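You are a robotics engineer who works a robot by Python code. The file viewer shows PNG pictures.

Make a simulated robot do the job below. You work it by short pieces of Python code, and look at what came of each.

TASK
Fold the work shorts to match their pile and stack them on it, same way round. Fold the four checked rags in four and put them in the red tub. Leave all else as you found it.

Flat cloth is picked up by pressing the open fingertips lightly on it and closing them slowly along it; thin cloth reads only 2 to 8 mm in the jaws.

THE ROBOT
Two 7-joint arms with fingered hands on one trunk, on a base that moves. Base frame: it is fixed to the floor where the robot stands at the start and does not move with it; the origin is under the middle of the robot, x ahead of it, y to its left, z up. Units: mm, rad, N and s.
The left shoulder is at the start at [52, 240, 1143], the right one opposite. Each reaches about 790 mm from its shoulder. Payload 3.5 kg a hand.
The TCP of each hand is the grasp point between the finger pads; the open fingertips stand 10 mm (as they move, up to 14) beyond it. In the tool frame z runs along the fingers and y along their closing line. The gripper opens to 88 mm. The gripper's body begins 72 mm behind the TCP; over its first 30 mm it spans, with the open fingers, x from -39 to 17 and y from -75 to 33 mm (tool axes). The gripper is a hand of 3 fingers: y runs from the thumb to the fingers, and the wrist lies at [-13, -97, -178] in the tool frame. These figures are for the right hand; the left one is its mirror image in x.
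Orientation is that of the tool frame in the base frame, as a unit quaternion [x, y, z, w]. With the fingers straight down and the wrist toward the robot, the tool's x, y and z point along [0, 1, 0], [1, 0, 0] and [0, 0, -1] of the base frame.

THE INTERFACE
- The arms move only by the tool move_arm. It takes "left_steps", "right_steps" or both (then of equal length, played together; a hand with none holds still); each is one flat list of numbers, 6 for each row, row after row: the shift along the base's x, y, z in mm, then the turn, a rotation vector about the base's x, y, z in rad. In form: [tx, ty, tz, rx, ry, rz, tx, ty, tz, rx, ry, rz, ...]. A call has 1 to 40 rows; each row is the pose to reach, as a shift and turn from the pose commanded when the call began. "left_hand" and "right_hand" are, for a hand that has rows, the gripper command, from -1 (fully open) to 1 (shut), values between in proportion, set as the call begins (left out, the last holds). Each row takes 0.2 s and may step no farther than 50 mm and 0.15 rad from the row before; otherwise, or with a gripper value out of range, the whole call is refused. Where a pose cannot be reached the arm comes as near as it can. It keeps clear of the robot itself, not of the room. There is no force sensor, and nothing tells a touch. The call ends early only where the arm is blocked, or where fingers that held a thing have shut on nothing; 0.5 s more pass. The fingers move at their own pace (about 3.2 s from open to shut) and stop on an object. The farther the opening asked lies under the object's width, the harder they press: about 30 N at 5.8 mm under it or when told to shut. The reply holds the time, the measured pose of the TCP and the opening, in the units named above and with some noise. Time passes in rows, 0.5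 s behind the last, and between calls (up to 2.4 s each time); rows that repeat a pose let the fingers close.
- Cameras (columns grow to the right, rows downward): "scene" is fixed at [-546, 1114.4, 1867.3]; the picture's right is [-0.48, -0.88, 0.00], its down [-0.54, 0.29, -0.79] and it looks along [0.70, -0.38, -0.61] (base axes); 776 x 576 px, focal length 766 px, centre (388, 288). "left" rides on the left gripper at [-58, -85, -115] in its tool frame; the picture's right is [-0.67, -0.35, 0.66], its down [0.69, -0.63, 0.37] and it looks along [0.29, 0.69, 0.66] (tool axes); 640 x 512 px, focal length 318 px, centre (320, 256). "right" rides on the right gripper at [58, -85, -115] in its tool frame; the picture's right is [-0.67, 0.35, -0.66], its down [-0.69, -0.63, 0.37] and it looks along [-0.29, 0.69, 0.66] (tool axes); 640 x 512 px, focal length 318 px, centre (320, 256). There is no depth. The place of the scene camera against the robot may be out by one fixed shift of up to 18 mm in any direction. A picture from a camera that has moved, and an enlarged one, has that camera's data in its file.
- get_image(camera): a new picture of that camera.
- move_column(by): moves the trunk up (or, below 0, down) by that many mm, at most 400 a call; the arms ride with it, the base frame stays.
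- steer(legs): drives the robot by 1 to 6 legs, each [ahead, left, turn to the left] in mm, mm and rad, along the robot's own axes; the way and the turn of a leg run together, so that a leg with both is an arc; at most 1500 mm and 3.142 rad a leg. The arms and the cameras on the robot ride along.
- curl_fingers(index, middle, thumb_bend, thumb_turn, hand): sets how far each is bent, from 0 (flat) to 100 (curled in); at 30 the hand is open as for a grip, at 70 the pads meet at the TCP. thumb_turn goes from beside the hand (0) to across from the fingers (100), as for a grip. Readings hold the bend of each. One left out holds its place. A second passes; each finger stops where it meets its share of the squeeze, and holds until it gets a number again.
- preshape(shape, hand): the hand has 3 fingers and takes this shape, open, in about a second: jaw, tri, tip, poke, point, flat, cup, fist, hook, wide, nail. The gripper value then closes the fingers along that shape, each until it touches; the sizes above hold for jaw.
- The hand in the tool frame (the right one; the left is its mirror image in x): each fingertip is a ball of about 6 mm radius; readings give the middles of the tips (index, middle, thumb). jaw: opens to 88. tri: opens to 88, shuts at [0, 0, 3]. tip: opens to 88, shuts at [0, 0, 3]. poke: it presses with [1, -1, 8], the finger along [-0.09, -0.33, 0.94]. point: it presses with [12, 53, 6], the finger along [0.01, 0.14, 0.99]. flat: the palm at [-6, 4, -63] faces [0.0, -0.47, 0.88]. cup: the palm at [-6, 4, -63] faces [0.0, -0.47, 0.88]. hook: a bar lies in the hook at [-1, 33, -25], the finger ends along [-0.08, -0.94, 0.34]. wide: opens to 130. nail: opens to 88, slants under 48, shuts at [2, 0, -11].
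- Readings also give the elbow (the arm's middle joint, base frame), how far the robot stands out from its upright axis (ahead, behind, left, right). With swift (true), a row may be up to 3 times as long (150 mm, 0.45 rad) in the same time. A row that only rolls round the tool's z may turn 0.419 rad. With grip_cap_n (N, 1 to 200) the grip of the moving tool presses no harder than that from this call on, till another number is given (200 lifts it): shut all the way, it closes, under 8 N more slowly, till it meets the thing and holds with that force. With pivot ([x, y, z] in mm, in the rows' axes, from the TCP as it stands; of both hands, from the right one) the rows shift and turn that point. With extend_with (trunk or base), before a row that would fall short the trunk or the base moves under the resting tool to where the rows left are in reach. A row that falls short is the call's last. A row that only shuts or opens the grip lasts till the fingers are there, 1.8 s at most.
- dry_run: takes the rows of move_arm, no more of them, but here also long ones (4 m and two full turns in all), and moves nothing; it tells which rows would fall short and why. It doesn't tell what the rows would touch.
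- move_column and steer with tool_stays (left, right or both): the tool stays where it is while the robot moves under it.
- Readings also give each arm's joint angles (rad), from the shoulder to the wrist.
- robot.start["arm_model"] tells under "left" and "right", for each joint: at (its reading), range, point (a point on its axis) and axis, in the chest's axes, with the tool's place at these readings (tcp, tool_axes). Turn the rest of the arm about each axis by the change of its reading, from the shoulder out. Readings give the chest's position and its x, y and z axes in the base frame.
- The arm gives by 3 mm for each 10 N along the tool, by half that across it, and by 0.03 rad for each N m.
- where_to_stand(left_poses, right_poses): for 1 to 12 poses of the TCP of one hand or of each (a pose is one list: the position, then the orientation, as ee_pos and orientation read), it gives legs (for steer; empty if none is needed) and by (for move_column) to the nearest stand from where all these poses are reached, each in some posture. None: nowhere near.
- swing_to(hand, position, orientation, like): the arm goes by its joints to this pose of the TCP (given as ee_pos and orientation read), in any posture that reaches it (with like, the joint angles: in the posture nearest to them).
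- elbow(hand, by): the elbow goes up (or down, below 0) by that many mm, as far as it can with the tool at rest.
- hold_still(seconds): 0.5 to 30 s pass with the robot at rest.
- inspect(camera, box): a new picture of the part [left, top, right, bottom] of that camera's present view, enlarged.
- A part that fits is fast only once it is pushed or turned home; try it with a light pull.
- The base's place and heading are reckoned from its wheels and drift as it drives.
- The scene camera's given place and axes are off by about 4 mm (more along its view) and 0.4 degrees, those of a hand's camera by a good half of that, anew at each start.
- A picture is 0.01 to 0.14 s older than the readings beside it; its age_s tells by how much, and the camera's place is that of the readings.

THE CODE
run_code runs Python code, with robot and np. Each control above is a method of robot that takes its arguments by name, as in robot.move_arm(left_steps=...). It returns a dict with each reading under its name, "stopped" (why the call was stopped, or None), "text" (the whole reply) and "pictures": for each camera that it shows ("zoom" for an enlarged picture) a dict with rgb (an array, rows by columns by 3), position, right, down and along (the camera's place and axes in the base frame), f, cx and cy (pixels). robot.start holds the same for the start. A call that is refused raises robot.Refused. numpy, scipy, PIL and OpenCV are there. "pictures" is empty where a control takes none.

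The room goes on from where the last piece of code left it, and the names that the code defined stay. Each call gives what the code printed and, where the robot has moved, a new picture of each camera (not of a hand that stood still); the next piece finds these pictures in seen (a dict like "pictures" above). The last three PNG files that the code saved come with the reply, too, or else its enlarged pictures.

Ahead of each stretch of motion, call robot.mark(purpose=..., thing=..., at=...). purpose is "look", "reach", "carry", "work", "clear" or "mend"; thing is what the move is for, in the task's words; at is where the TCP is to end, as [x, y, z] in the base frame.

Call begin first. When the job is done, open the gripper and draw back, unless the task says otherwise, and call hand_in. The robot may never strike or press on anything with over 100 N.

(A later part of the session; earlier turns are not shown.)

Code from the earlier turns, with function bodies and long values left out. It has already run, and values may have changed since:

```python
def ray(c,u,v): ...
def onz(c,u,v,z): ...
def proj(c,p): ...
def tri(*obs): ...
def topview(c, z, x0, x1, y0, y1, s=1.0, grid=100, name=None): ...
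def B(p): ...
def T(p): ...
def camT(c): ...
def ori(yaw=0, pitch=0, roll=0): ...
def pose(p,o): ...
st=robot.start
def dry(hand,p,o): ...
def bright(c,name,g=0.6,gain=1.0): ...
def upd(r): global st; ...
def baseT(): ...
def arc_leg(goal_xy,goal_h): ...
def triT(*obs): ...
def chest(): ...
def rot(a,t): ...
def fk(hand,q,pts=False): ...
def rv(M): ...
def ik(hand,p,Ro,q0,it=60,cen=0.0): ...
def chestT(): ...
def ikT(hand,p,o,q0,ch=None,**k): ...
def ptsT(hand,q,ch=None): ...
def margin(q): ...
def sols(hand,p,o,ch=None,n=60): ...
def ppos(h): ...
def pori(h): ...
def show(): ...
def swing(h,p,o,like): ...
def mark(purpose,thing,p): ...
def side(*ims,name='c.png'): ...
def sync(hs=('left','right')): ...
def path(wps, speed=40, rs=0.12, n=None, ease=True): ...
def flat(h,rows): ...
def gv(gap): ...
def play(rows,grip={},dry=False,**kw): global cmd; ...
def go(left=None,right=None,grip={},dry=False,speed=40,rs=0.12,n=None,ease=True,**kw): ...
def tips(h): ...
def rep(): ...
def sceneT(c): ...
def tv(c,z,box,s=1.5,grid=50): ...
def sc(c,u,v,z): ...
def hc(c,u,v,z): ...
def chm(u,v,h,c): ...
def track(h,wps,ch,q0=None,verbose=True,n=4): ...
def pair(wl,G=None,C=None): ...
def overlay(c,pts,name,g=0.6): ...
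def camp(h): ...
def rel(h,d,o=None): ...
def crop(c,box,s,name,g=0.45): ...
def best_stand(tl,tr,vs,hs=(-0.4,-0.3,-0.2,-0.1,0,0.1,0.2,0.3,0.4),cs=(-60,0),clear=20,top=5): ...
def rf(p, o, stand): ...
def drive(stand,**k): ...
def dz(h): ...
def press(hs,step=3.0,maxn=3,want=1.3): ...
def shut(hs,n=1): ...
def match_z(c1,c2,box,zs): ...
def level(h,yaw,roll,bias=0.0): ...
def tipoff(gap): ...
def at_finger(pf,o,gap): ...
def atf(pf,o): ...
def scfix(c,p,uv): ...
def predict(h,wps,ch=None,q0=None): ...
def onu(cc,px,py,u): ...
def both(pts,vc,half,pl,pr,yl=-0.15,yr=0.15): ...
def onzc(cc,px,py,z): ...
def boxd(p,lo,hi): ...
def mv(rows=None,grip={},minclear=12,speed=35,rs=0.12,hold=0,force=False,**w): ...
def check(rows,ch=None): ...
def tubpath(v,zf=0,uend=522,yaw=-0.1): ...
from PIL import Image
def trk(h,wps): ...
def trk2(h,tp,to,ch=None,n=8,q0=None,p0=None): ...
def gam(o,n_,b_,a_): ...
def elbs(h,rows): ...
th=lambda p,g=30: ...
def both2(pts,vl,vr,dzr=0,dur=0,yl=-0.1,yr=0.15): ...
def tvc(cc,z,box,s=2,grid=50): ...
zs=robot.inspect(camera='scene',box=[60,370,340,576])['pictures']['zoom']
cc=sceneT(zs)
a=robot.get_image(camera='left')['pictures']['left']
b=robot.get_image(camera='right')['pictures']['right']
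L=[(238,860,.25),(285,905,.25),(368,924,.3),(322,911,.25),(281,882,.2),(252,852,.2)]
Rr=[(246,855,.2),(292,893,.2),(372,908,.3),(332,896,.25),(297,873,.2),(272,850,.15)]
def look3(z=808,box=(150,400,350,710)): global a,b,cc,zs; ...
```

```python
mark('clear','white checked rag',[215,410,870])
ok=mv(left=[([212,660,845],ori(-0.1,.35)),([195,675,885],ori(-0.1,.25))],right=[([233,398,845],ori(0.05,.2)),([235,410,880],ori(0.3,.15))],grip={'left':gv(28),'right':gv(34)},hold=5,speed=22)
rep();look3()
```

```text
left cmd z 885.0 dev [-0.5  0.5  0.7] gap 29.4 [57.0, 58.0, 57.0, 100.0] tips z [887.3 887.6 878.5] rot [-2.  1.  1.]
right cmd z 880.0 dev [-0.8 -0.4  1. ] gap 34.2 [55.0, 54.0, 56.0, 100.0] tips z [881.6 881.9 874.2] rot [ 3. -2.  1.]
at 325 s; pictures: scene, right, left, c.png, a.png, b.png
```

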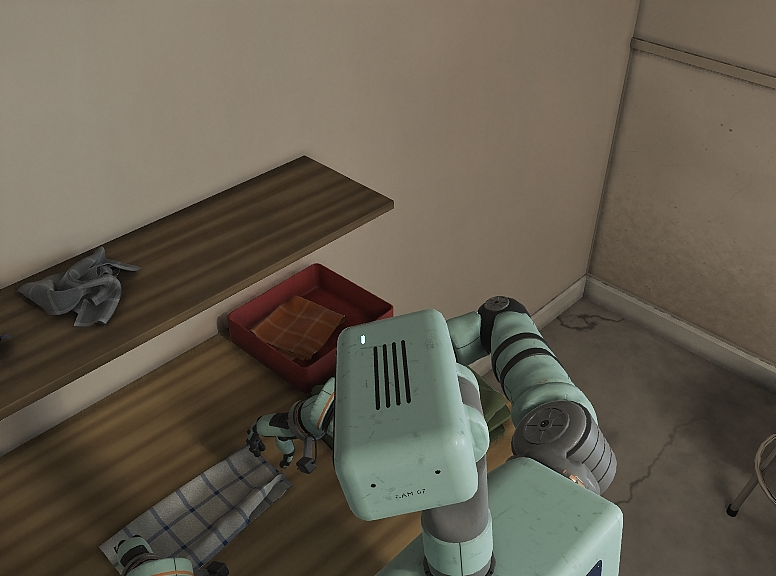

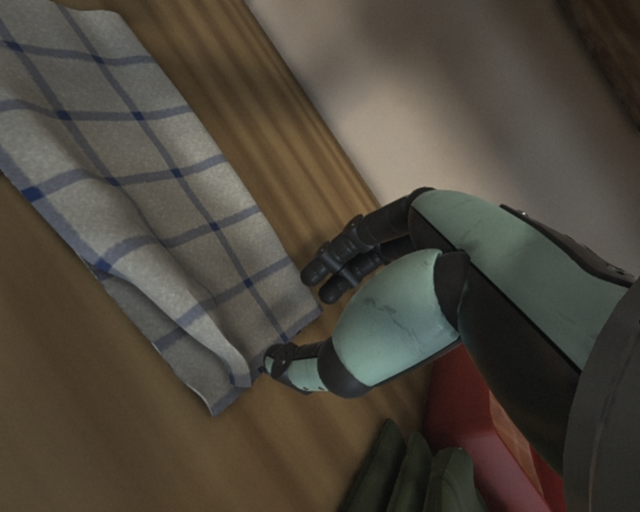

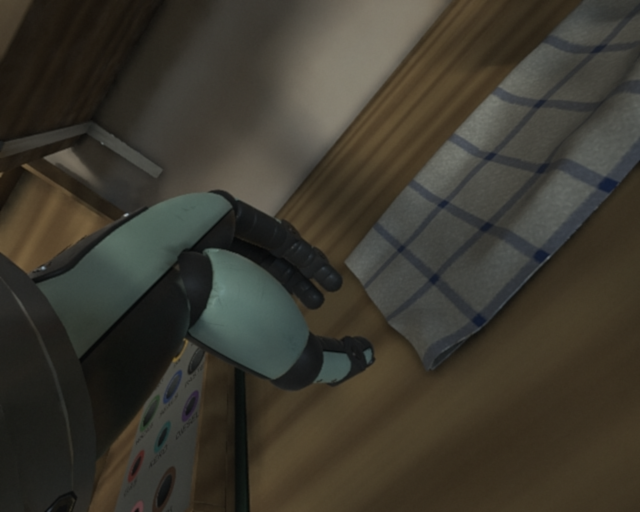

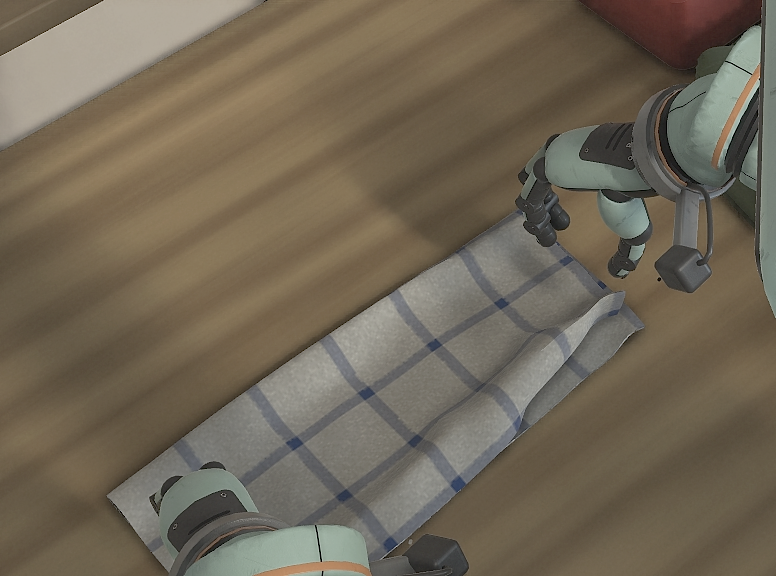

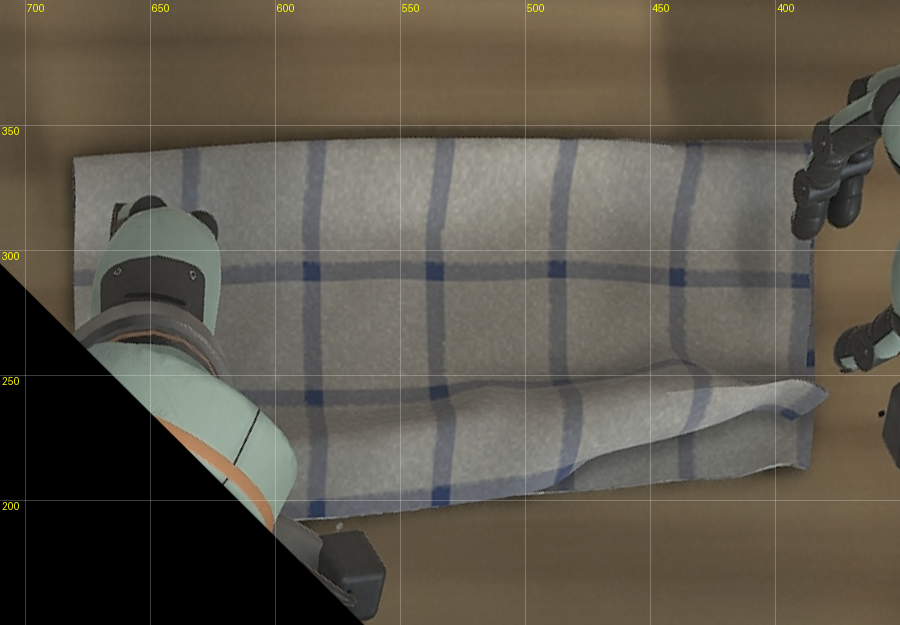

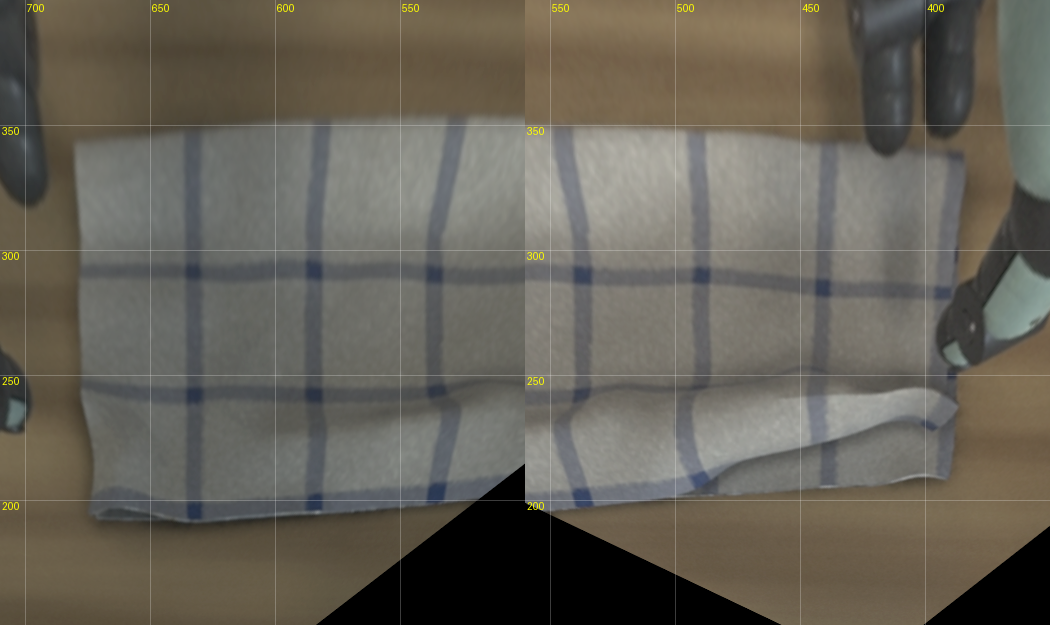

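```python
q0=np.array([1.3,1.15,-0.99,1.2,1.11,-1.0,1.14])
for stand in[(-283,525,0),(-275,525,-0.15),(-268,450,0),(-270,400,0.1),(-272,303,0.306)]:
  for c in(0,-92,-150):
    out=[]
    for pit,yaw in((0.2,0),(0.3,0),(0.3,-0.15)):
        ch=chm(*stand,c);q,e,a=ikT('right',[542,125,835],ori(yaw,pit),q0,ch,cen=0.1);out.append((round(e+300*a),round(q[3],2),int(ptsT('right',q,ch)[3][2])))
    print(stand,c,out)
```

```text
(-283, 525, 0) 0 [(197, np.float64(0.03), 1044), (142, np.float64(0.16), 1039), (82, np.float64(0.18), 1053)]
(-283, 525, 0) -92 [(42, np.float64(0.03), 1017), (8, np.float64(0.11), 1015), (0, np.float64(0.32), 1006)]
(-283, 525, 0) -150 [(0, np.float64(0.66), 964), (0, np.float64(0.83), 954), (0, np.float64(0.9), 953)]
(-275, 525, -0.15) 0 [(249, np.float64(0.03), 1036), (243, np.float64(0.44), 1020), (124, np.float64(0.17), 1048)]
(-275, 525, -0.15) -92 [(97, np.float64(0.53), 1004), (77, np.float64(0.03), 1001), (66, np.float64(0.51), 1016)]
(-275, 525, -0.15) -150 [(9, np.float64(0.08), 990), (0, np.float64(0.53), 959), (0, np.float64(0.63), 956)]
(-268, 450, 0) 0 [(135, np.float64(0.03), 1048), (102, np.float64(0.35), 1045), (42, np.float64(0.37), 1078)]
(-268, 450, 0) -92 [(0, np.float64(0.64), 1004), (0, np.float64(0.8), 996), (0, np.float64(0.84), 995)]
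(-268, 450, 0) -150 [(0, np.float64(1.01), 957), (0, np.float64(1.13), 950), (0, np.float64(1.16), 949)]
(-270, 400, 0.1) 0 [(41, np.float64(0.46), 1079), (34, np.float64(0.1), 1055), (23, np.float64(0.31), 1069)]
(-270, 400, 0.1) -92 [(0, np.float64(0.94), 1003), (0, np.float64(1.05), 996), (0, np.float64(1.07), 994)]
(-270, 400, 0.1) -150 [(0, np.float64(1.21), 958), (0, np.float64(1.31), 953), (0, np.float64(1.33), 952)]
(-272, 303, 0.306) 0 [(0, np.float64(0.74), 1066), (0, np.float64(0.85), 1059), (0, np.float64(0.84), 1057)]
(-272, 303, 0.306) -92 [(0, np.float64(1.28), 1010), (0, np.float64(1.36), 1006), (0, np.float64(1.36), 1004)]
(-272, 303, 0.306) -150 [(0, np.float64(1.48), 971), (0, np.float64(1.56), 969), (0, np.float64(1.56), 965)]
at 325 s; pictures: none, as the robot has not moved
```

```python
mark('reach','white checked rag',[268,532,809.5])
o=ori(1.6,0.015)
ok=mv(left=[([170,715,930],ori(-0.1,.2)),([160,730,960],ori(-0.1,.2)),([160,730,960],ori(-0.1,.2))],right=[([258,490,880],ori(1.15,.06)),([268,532,845],o),([268,532,815],o)],grip={'right':gv(40)},speed=30,rs=0.13)
go(right=[([268,532,809.5],o)],n=1,ease=False)
rep();print(tips('right').round(1))
```

```text
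left cmd z 960.0 dev [-0.8  0.3  0.7] gap 29.4 [57.0, 58.0, 57.0, 100.0] tips z [961.2 961.6 954.5] rot [5. 3. 1.]
right cmd z 809.5 dev [-0.6 -0.5  2.2] gap 39.6 [52.0, 52.0, 53.0, 100.0] tips z [808.6 809.4 808.9] rot [ 3. -3. -2.]
[[261.7 557.8 808.6]
 [275.9 558.  809.4]
 [268.8 505.  808.9]]
at 329 s; pictures: scene, right, left
```

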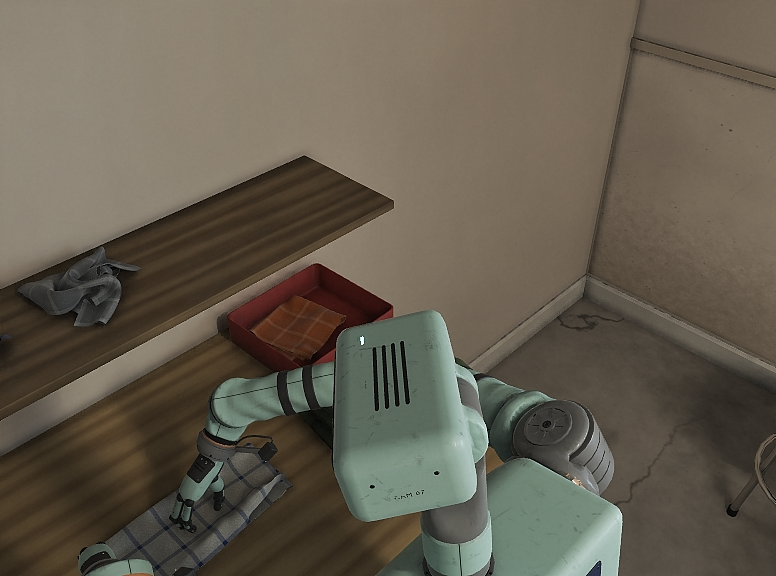

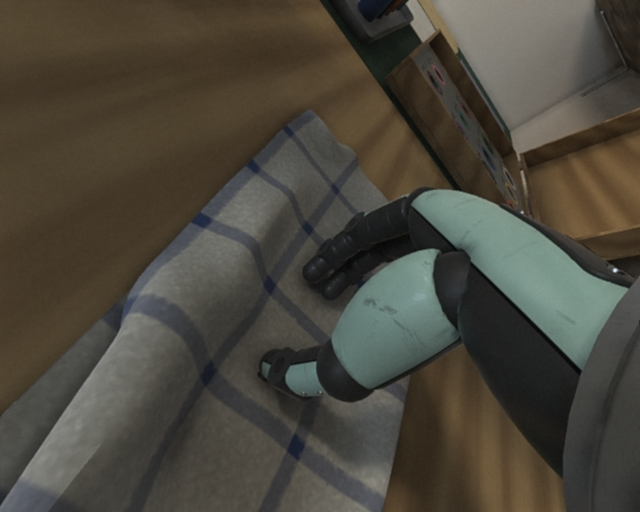

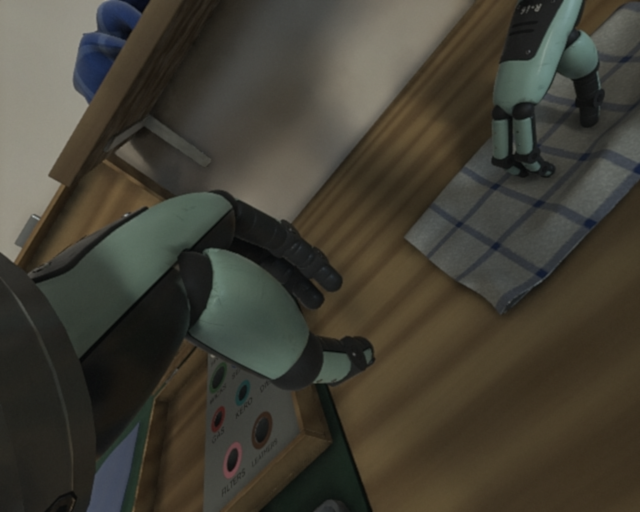

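```python
shut(['right']);rep();print(st['right_fingertips'])
f=np.array(st['right_fingertips'])
if (f[0,1]+f[1,1])/2-f[2,1]>7:
    mark('work','white checked rag',[265,500,1000])
    ok=mv(right=[([268,532,860],ori(1.6,0.015)),([268,530,965],ori(1.55,0.03)),([268,505,1000],ori(1.2,0.06))],speed=28)
    rep();print(st['right_fingertips'])
zs=robot.inspect(camera='scene',box=[90,360,330,540])['pictures']['zoom'];bright(zs,'a.png',0.65)
zl=robot.inspect(camera='left',box=[340,0,640,240])['pictures']['zoom'];bright(zl,'b.png',0.6)
```

```text
dev right [-0.6  0.3  3.5]
left cmd z 960.0 dev [-0.7  0.4  1. ] gap 29.4 [57.0, 58.0, 57.0, 100.0] tips z [961.5 961.9 954.8] rot [5. 3. 1.]
right cmd z 809.5 dev [-0.6  0.3  3.5] gap 0.0 [70.0, 71.0, 70.0, 100.0] tips z [809.4 809.  809.5] rot [ 5. -3. -2.]
[[6.2, 3.6, 3.7], [-9.9, 1.7, 4.1], [-1.2, -9.5, 3.3]]
left cmd z 960.0 dev [0.  0.2 0.8] gap 29.4 [57.0, 58.0, 57.0, 100.0] tips z [961.3 961.7 954.7] rot [4. 4. 1.]
right cmd z 1000.0 dev [-1.3 -0.7  1.5] gap 0.0 [71.0, 69.0, 70.0, 100.0] tips z [998.4 997.1 997.7] rot [3. 2. 1.]
[[4.9, 2.5, 3.3], [-9.3, 3.4, 4.6], [-2.2, -9.7, 3.2]]
at 336 s; pictures: scene, right, a.png, b.png
```

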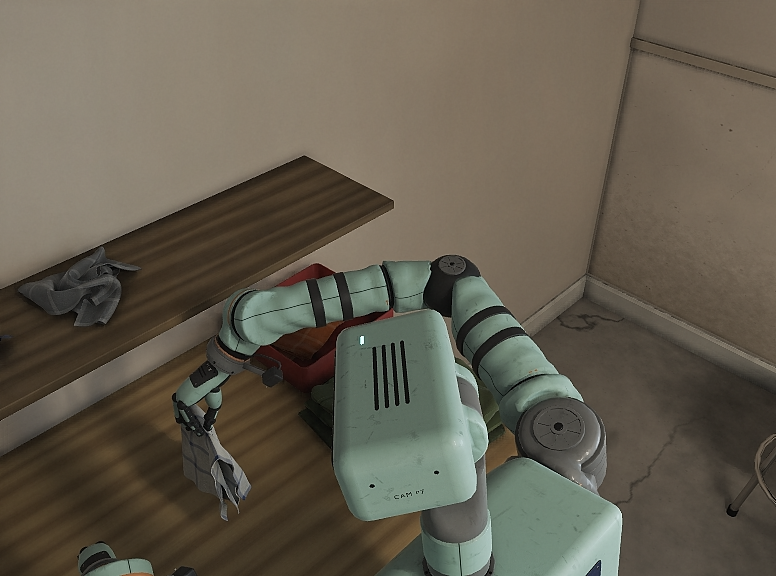

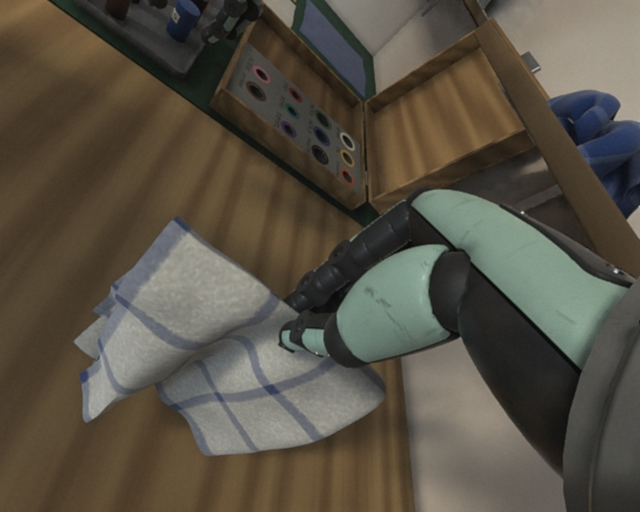

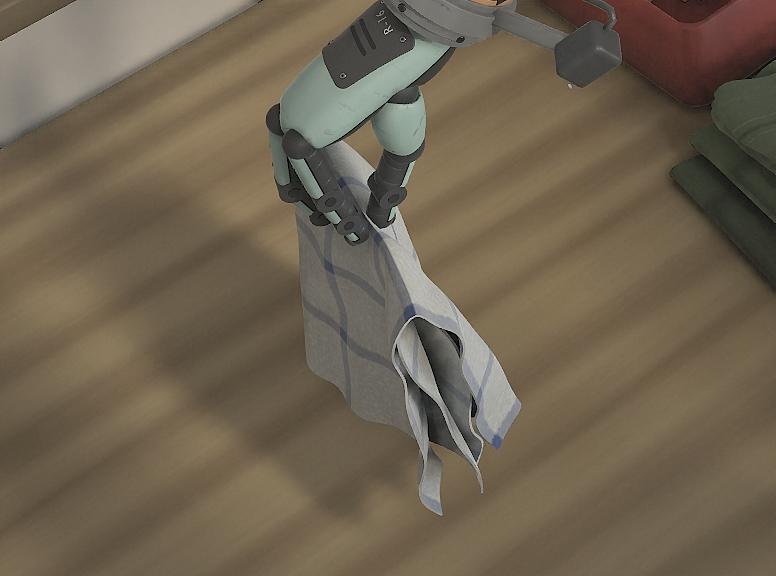

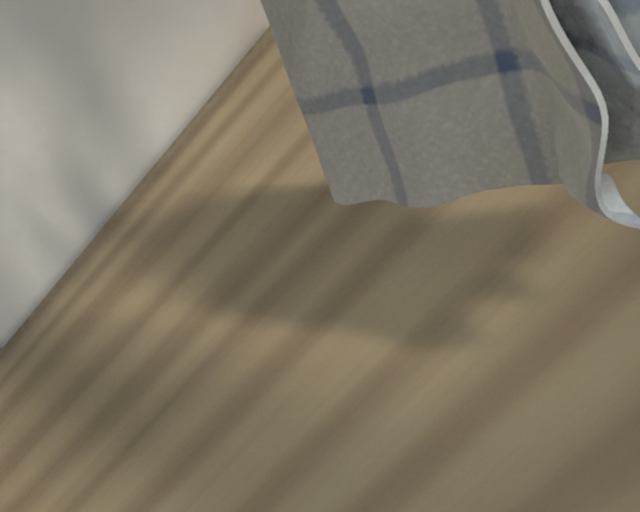

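```python
mark('carry','white checked rag',[535,125,838])
ok=mv(right=[([285,340,1020],ori(0.6,0.12)),([335,160,1022],ori(0.0,0.2)),([345,122,1020],ori(-0.05,0.25))],speed=36)
if ok:
    r=upd(robot.move_column(by=-150,tool_stays='both'));sync();print(r.get('stopped'))
rep();print(ppos('right'),ppos('left'),st['chest position'],T(st['left_elbow']),T(st['right_elbow']),st['right_fingertips'])
zs=robot.inspect(camera='scene',box=[215,230,435,400])['pictures']['zoom'];bright(zs,'a.png',0.65)
```

```text
[(6, 'right', 'knuckle', 'shelf', 12)] every row is in reach
right  {'right': (array([ 1.63,  1.49, -1.6 ,  1.6 ,  1.35, -0.7 ,  1.03]), array([ -62.,   33., 1225.]))}
NOT MOVED
left cmd z 960.0 dev [0.  0.2 0.8] gap 29.4 [57.0, 58.0, 57.0, 100.0] tips z [961.3 961.7 954.7] rot [4. 4. 1.]
right cmd z 1000.0 dev [-1.3 -0.7  1.5] gap 0.0 [71.0, 69.0, 70.0, 100.0] tips z [998.4 997.1 997.7] rot [3. 2. 1.]
[ 266.72  504.34 1001.5 ] [160.01 730.22 960.8 ] [-244.2, 819.3, 1146.8] [ -58.74 1023.13 1171.  ] [  64.49  169.7  1195.  ] [[4.9, 2.5, 3.3], [-9.3, 3.4, 4.6], [-2.2, -9.7, 3.2]]
at 336 s; pictures: scene, a.png
```

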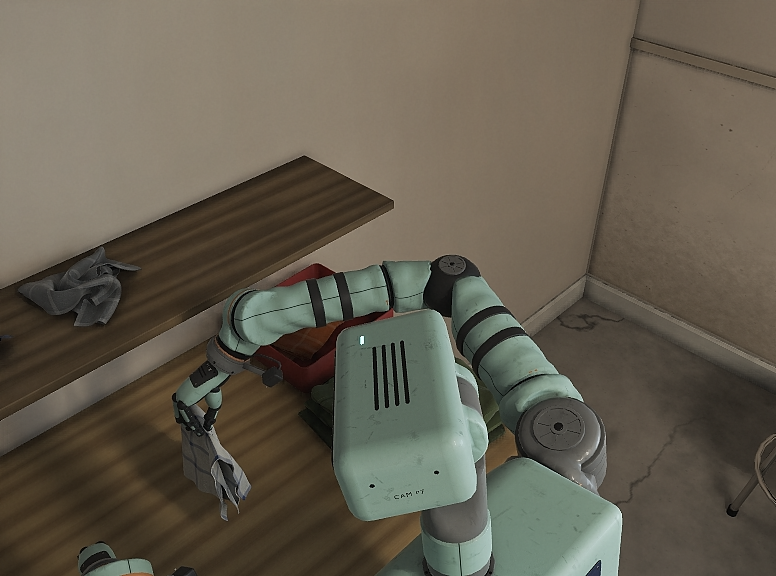

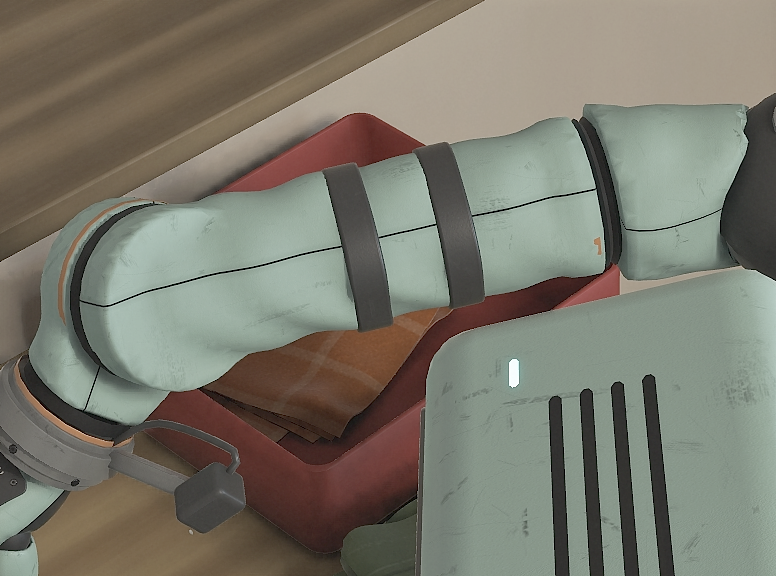

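```python
ok=mv(right=[([280,340,1020],ori(0.6,0.12)),([312,165,1020],ori(0.0,0.2)),([325,122,1016],ori(-0.05,0.27))],speed=36)
if ok:
    r=upd(robot.move_column(by=-150,tool_stays='both'));sync();print(r.get('stopped'))
rep();print(ppos('right'),ppos('left'),st['chest position'],T(st['left_elbow']),T(st['right_elbow']),st['right_fingertips'])
zs=robot.inspect(camera='scene',box=[215,230,435,400])['pictures']['zoom'];bright(zs,'a.png',0.65)
```

```text
[(23, 'right', 'knuckle', 'shelf', 12)] every row is in reach
right  {'right': (array([ 1.61,  1.56, -1.6 ,  1.71,  1.24, -0.69,  1.13]), array([ -80.,   24., 1226.]))}
None
left cmd z 961.4 dev [0. 0. 0.] gap 29.4 [57.0, 58.0, 57.0, 100.0] tips z [961.9 962.3 955.2] rot [0. 0. 0.]
right cmd z 1016.8 dev [0. 0. 0.] gap 0.0 [71.0, 66.0, 70.0, 100.0] tips z [1014.1 1013.4 1013. ] rot [0. 0. 0.]
[ 324.87  122.21 1016.8 ] [160.48 729.35 961.4 ] [-241.5, 819.0, 1139.8] [ -57.5  1023.81 1171.  ] [ -85.95   23.19 1224.  ] [[5.0, 0.1, 2.9], [-9.0, 7.0, 5.4], [-5.8, -6.8, 2.0]]
at 342 s; pictures: scene, right, a.png
```

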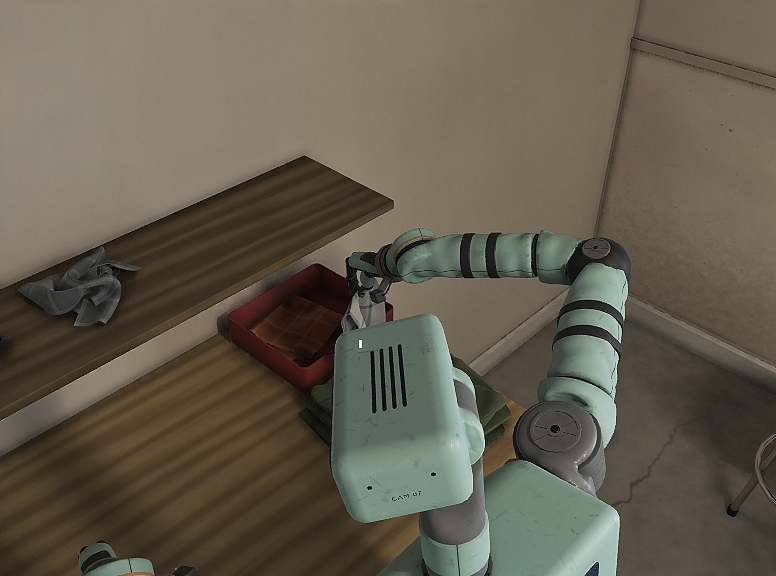

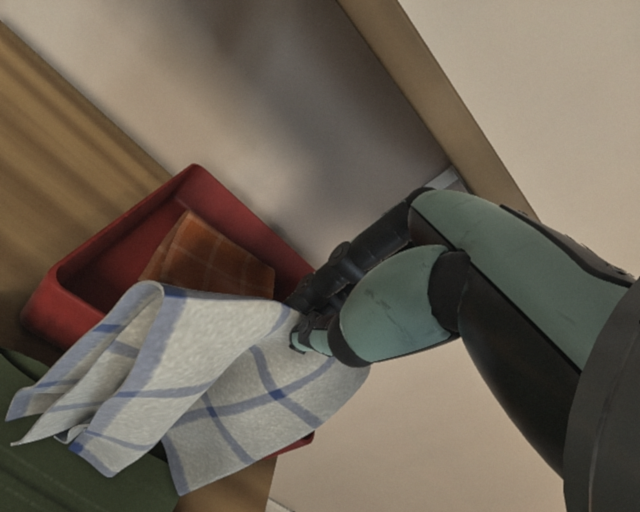

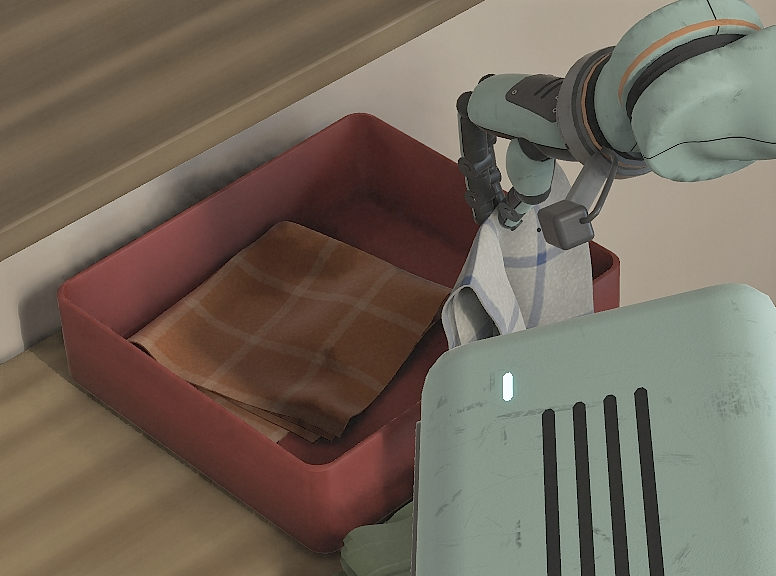

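```python
print(r['text'][:900])
zr=robot.inspect(camera='right',box=[0,230,400,512])['pictures']['zoom'];bright(zr,'a.png',0.7)
tv(seen['right'],1020,(230,420,20,240),3,25).save('b.png')
print(tips('right').round(1),st['right_joint angles'])
```

```text
clock: 341.0
left_ee_pos: [108.2, 1135.0, 961.4]
left_orientation: [0.635, 0.766, 0.077, 0.061]
left_finger_gap: 29.4
left_shape: jaw
left_bend: [57.0, 58.0, 57.0, 100.0]
left_fingertips: [[-5.2, 20.2, 3.5], [9.6, 20.1, 3.1], [-0.7, -21.0, 2.1]]
left_joint angles: [1.264, 1.466, -1.194, 2.517, 1.058, -1.457, 1.916]
left_elbow: [-184.0, 1356.0, 1171.0]
left hand out of reach, approached as far as the arm can: row 1
right_ee_pos: [437.2, 598.9, 1016.8]
right_orientation: [0.613, 0.778, 0.107, 0.082]
right_finger_gap: 0.0
right_shape: jaw
right_bend: [71.0, 66.0, 70.0, 100.0]
right_fingertips: [[5.0, 0.1, 2.9], [-9.0, 7.0, 5.4], [-5.8, -6.8, 2.0]]
right_joint angles: [1.642, 1.583, -1.602, 1.728, 1.271, -0.7, 1.112]
right_elbow: [71.0, 388.0, 1224.0]
trunk travel left (down, up): [-218.0, 237.0]
robot x, y, heading: [-259.4, 814.0, 0.278]
stands out: [640.0, 250.0, 560.0, 570.0]
chest posit
[[ 326.   127.2 1014.1]
 [ 332.6  112.8 1013.4]
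 [ 318.6  116.7 1013. ]] [1.642, 1.583, -1.602, 1.728, 1.271, -0.7, 1.112]
at 342 s; pictures: a.png, b.png
```

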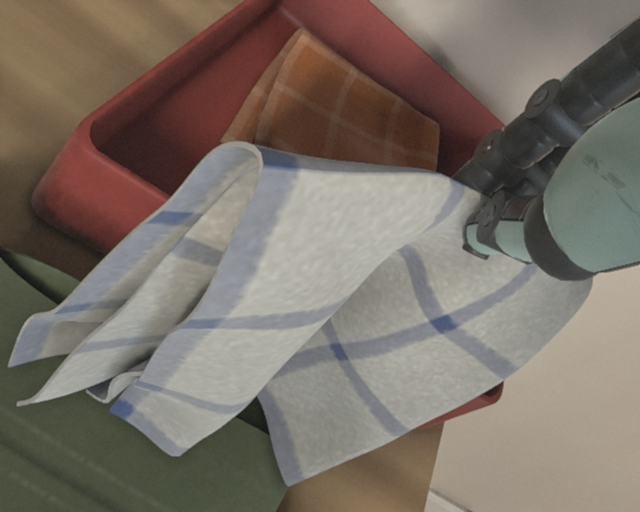

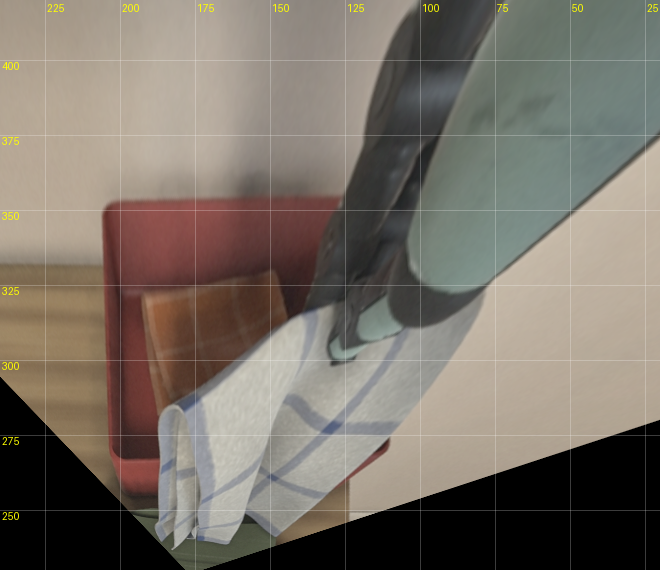

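```python
zg=robot.inspect(camera='scene',box=[5,232,155,344])['pictures']['zoom'];bright(zg,'a.png',0.6)
cg=sceneT(zg);cg['position']=cg['position']+[1,-6,4]
im=tvc(cg,1126,(390,640,400,660),3,25);Image.fromarray((255*(np.array(im)/255.)**0.65).astype('u1')).save('b.png')
```

```text
at 342 s; pictures: a.png, b.png
```

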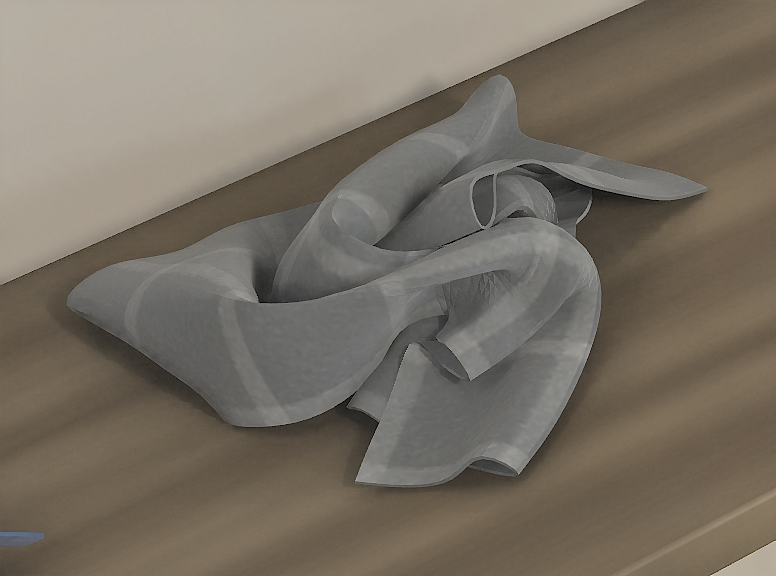

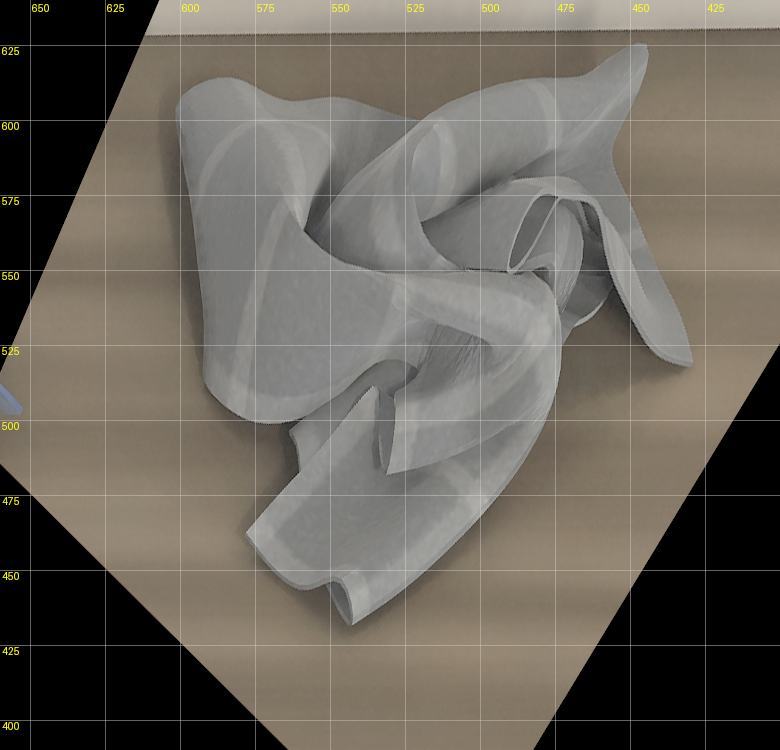

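```python
mark('carry','white checked rag',[535,125,838])
ok=mv(left=[([285,690,1020],ori(-0.35,.2))],right=[([325,122,1016],ori(-0.3,0.27))],speed=36)
if ok:
    r=upd(robot.move_column(by=-143,tool_stays='both'));sync();print(r.get('stopped'),[l for l in r['text'].split('\n') if 'reach' in l])
rep();print(ppos('right'),ppos('left'),st['chest position'],T(st['left_elbow']),T(st['right_elbow']),st['right_fingertips'])
zs=robot.inspect(camera='scene',box=[215,230,435,400])['pictures']['zoom'];bright(zs,'a.png',0.65)
```

```text
[(56, 'left', 'knuckle', 'shelf', 4), (23, 'right', 'knuckle', 'shelf', 1)] every row is in reach
left  {'left': (array([ 1.45,  1.26, -1.16,  1.98,  1.33, -1.11,  1.22]), array([  -0.,  980., 1178.])), 'right': (array([ 1.66,  1.52, -1.59,  1.77,  1.15, -1.01,  1.56]), array([ -66.,   30., 1222.]))}
None []
left cmd z 1020.3 dev [0. 0. 0.] gap 29.4 [57.0, 58.0, 57.0, 100.0] tips z [1021.  1021.3 1014. ] rot [0. 0. 0.]
right cmd z 1016.8 dev [0. 0. 0.] gap 0.0 [72.0, 66.0, 70.0, 100.0] tips z [1014.8 1013.5 1012.4] rot [0. 0. 0.]
[ 324.51  121.69 1016.8 ] [ 284.15  691.21 1020.3 ] [-178.4, 836.8, 980.8] [  34.94  987.25 1080.  ] [ -59.48   17.49 1085.  ] [[4.6, -0.9, 1.8], [-9.0, 7.0, 5.4], [-6.5, -7.4, 2.5]]
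at 348 s; pictures: scene, right, left, a.png
```

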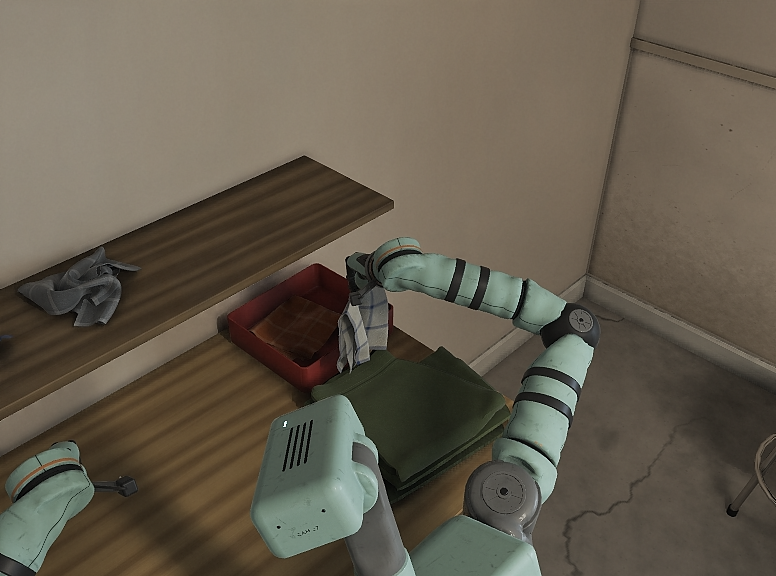

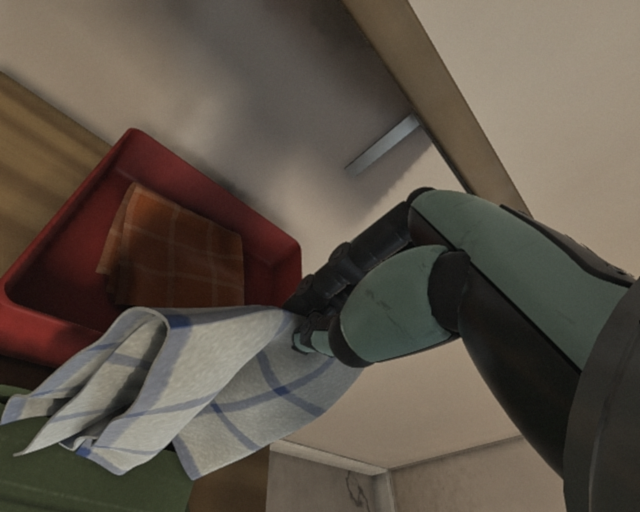

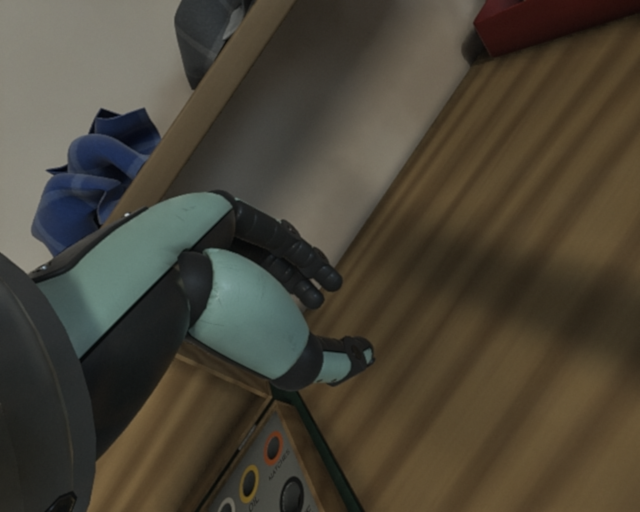

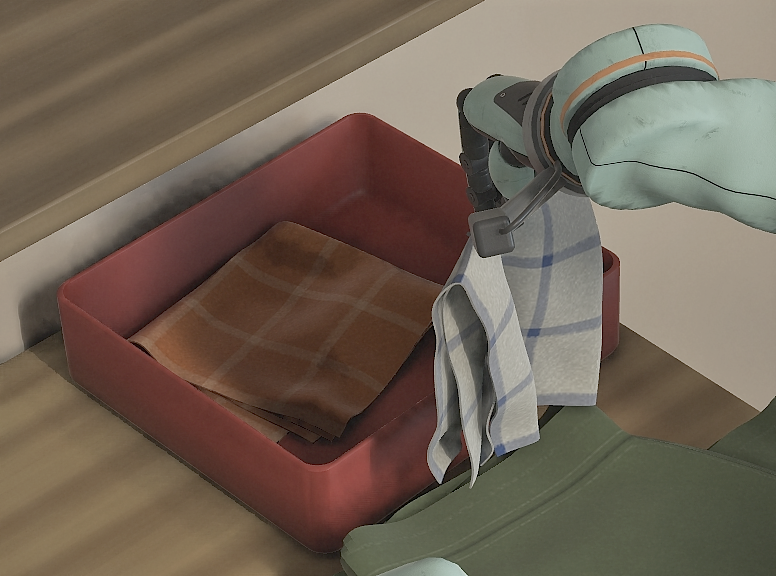

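```python
cc=sceneT(zs);cc['position']=cc['position']+[1,-7,5];cr=camT(seen['right'])
for k,(a,b) in {'ridgeL':((455,285),(145,309)),'c_far':((440,483),(0,422)),'c_2':((472,487),(14,454)),'c_near':((497,452),(84,457)),'crest':((538,440),(120,474)),'rightbot':((596,405),(193,479)),'x':((547,261),(276,394))}.items():
    print(k,tri((cc,*a),(cr,*b)))
```

```text
ridgeL (array([ 284.5,  193.5, 1030. ]), [0.6, 0.6])
c_far (array([296.9, 197.9, 885.4]), [2.1, 2.1])
c_2 (array([285.8, 185.4, 881.9]), [1.5, 1.5])
c_near (array([288.4, 160.5, 890.4]), [4.1, 4.1])
crest (array([282.2, 138.4, 889.1]), [1.8, 1.8])
rightbot (array([285.5,  91.5, 883.1]), [0.8, 0.8])
x (array([ 290.9,  124.7, 1001.8]), [1.4, 1.4])
at 348 s; pictures: none, as the robot has not moved
```

```python
yw=-0.25
ok=mv(right=[([350,115,985],ori(yw,0.27)),([392,110,940],ori(yw,0.25)),([445,108,898],ori(yw,0.24)),([497,108,870],ori(yw,0.24))],speed=25)
rep();print(T(st['right_elbow']),st['right_fingertips'])
zs=robot.inspect(camera='scene',box=[215,250,415,400])['pictures']['zoom'];bright(zs,'a.png',0.65)
```

```text
[(21, 'right', 'back', 'shelf', 2)] every row is in reach
right  {'right': (array([ 1.84,  1.26, -1.44,  1.13,  1.45, -0.92,  1.  ]), array([  78.,   83., 1027.]))}
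left cmd z 1020.3 dev [ 0.1  0.1 -0.9] gap 29.4 [57.0, 58.0, 57.0, 100.0] tips z [1020.  1020.4 1013.1] rot [-1.  2. -0.]
right cmd z 870.0 dev [-0.4 -0.1 -1. ] gap 0.0 [72.0, 66.0, 70.0, 100.0] tips z [867.  865.4 864.8] rot [ 2. -0.  3.]
[  72.74   80.76 1024.  ] [[4.6, -0.9, 1.8], [-9.0, 7.0, 5.4], [-6.5, -7.4, 2.5]]
at 351 s; pictures: scene, right, a.png
```

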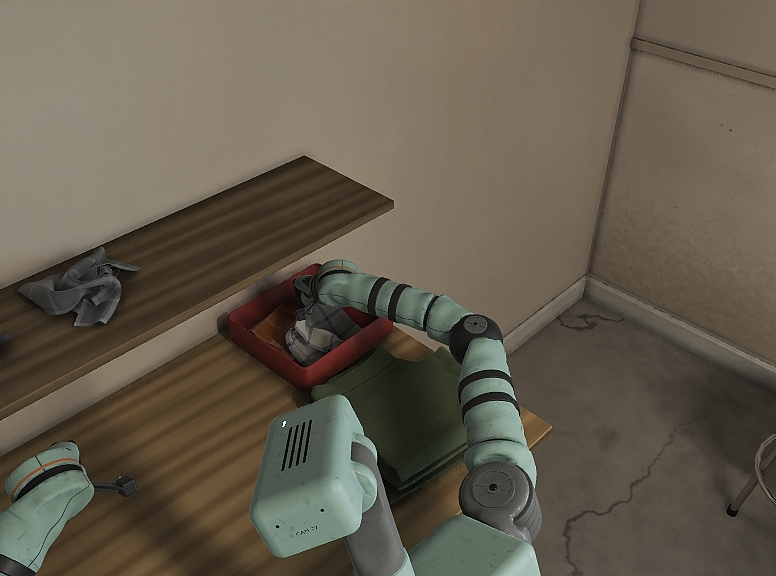

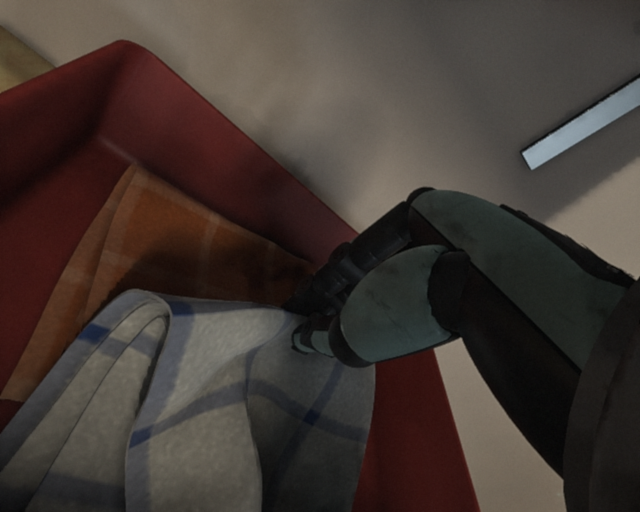

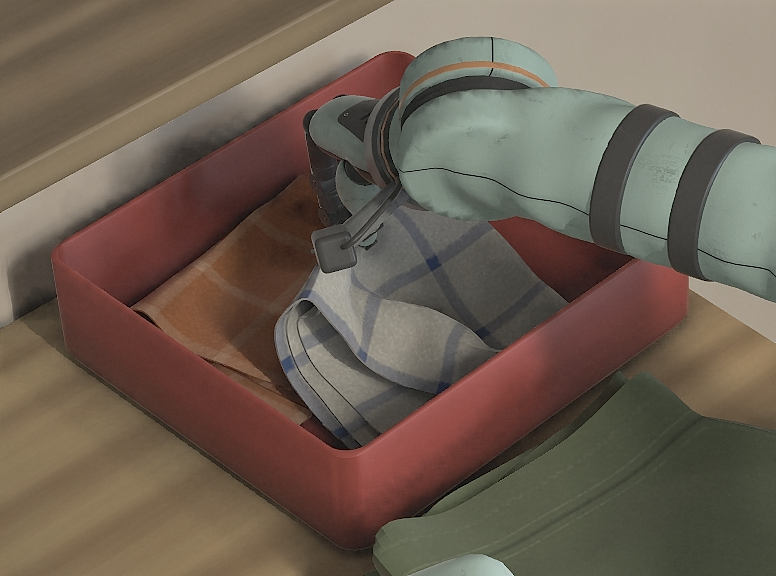

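```python
ok=mv(right=[([527,108,855],ori(-0.35,0.22)),([552,108,840],ori(-0.45,0.2))],speed=18)
rep();print(T(st['right_elbow']),st['right_fingertips'])
zs=robot.inspect(camera='scene',box=[215,250,415,400])['pictures']['zoom'];bright(zs,'a.png',0.65)
```

```text
[(28, 'right', 'wrist', 'shelf', 0)] every row is in reach
right  {'right': (array([ 1.84,  0.86, -1.38,  0.48,  1.48, -0.97,  0.9 ]), array([143., 179., 994.]))}
left cmd z 1020.3 dev [ 0.1  0.3 -1. ] gap 29.4 [57.0, 58.0, 57.0, 100.0] tips z [1019.9 1020.3 1013. ] rot [-1.  2. -0.]
right cmd z 840.0 dev [ 2.7 -0.7 -0.7] gap 0.0 [72.0, 66.0, 70.0, 100.0] tips z [837.4 835.4 835.4] rot [2. 0. 1.]
[140.71 180.75 997.  ] [[4.6, -0.9, 1.8], [-9.0, 7.0, 5.4], [-6.5, -7.4, 2.5]]
at 353 s; pictures: scene, right, a.png
```

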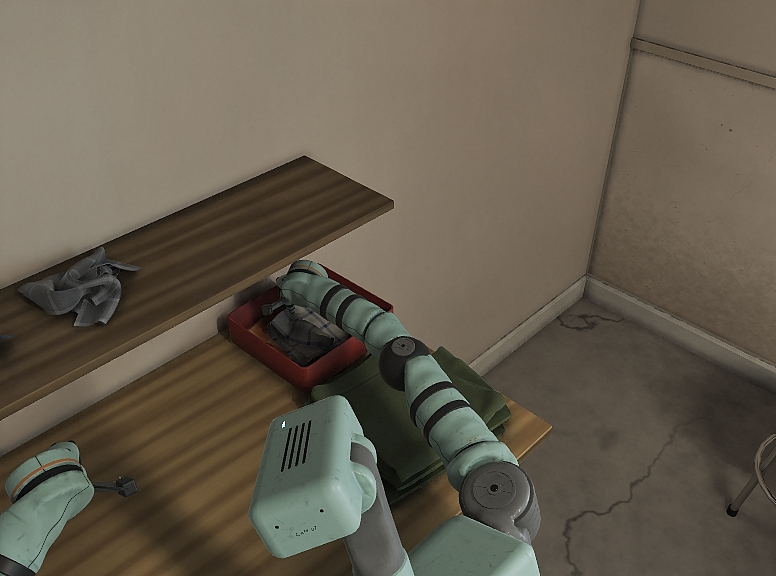

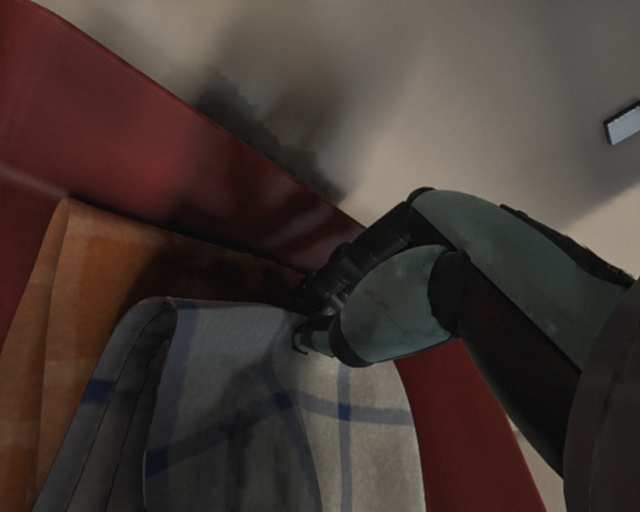

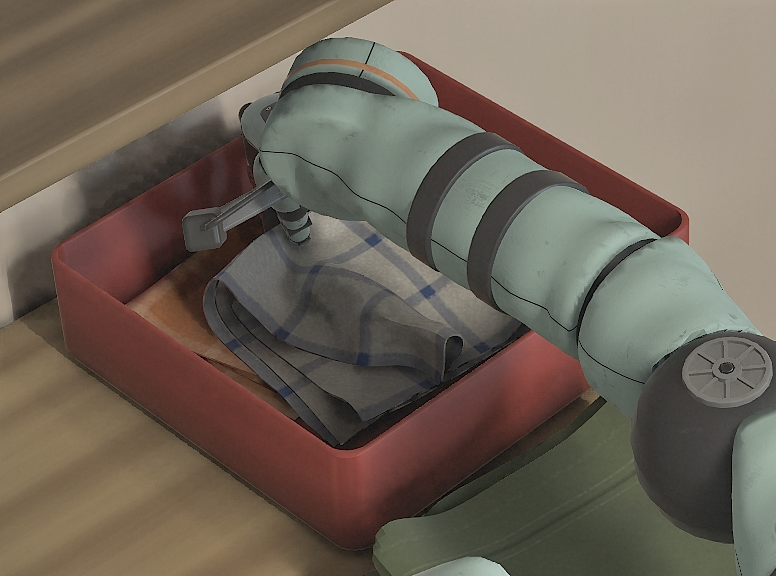

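```python
mark('clear','white checked rag',[440,70,900])
ok=mv(right=[([543,106,868],ori(-0.35,0.25)),([490,85,885],ori(-0.2,0.3)),([435,60,903],ori(-0.1,0.35))],grip={'right':gv(28)},hold=4,speed=28)
rep()
zs=robot.inspect(camera='scene',box=[230,265,380,378])['pictures']['zoom'];bright(zs,'a.png',0.6)
b=robot.get_image(camera='right')['pictures']['right'];bright(b,'b.png',0.6)
```

```text
[(22, 'right', 'wrist', 'shelf', 6)] every row is in reach
right  {'right': (array([ 1.77,  1.6 , -1.38,  1.43,  1.49, -0.72,  0.78]), array([  -2.,   25., 1042.]))}
left cmd z 1020.3 dev [ 0.6 -0.1 -1.4] gap 29.4 [57.0, 58.0, 57.0, 100.0] tips z [1019.5 1019.9 1012.6] rot [-1.  2. -0.]
right cmd z 903.0 dev [ 0.5 -0.5 -1. ] gap 29.7 [57.0, 57.0, 56.0, 100.0] tips z [905.9 906.5 892.9] rot [2. 1. 1.]
at 356 s; pictures: scene, right, a.png, b.png
```

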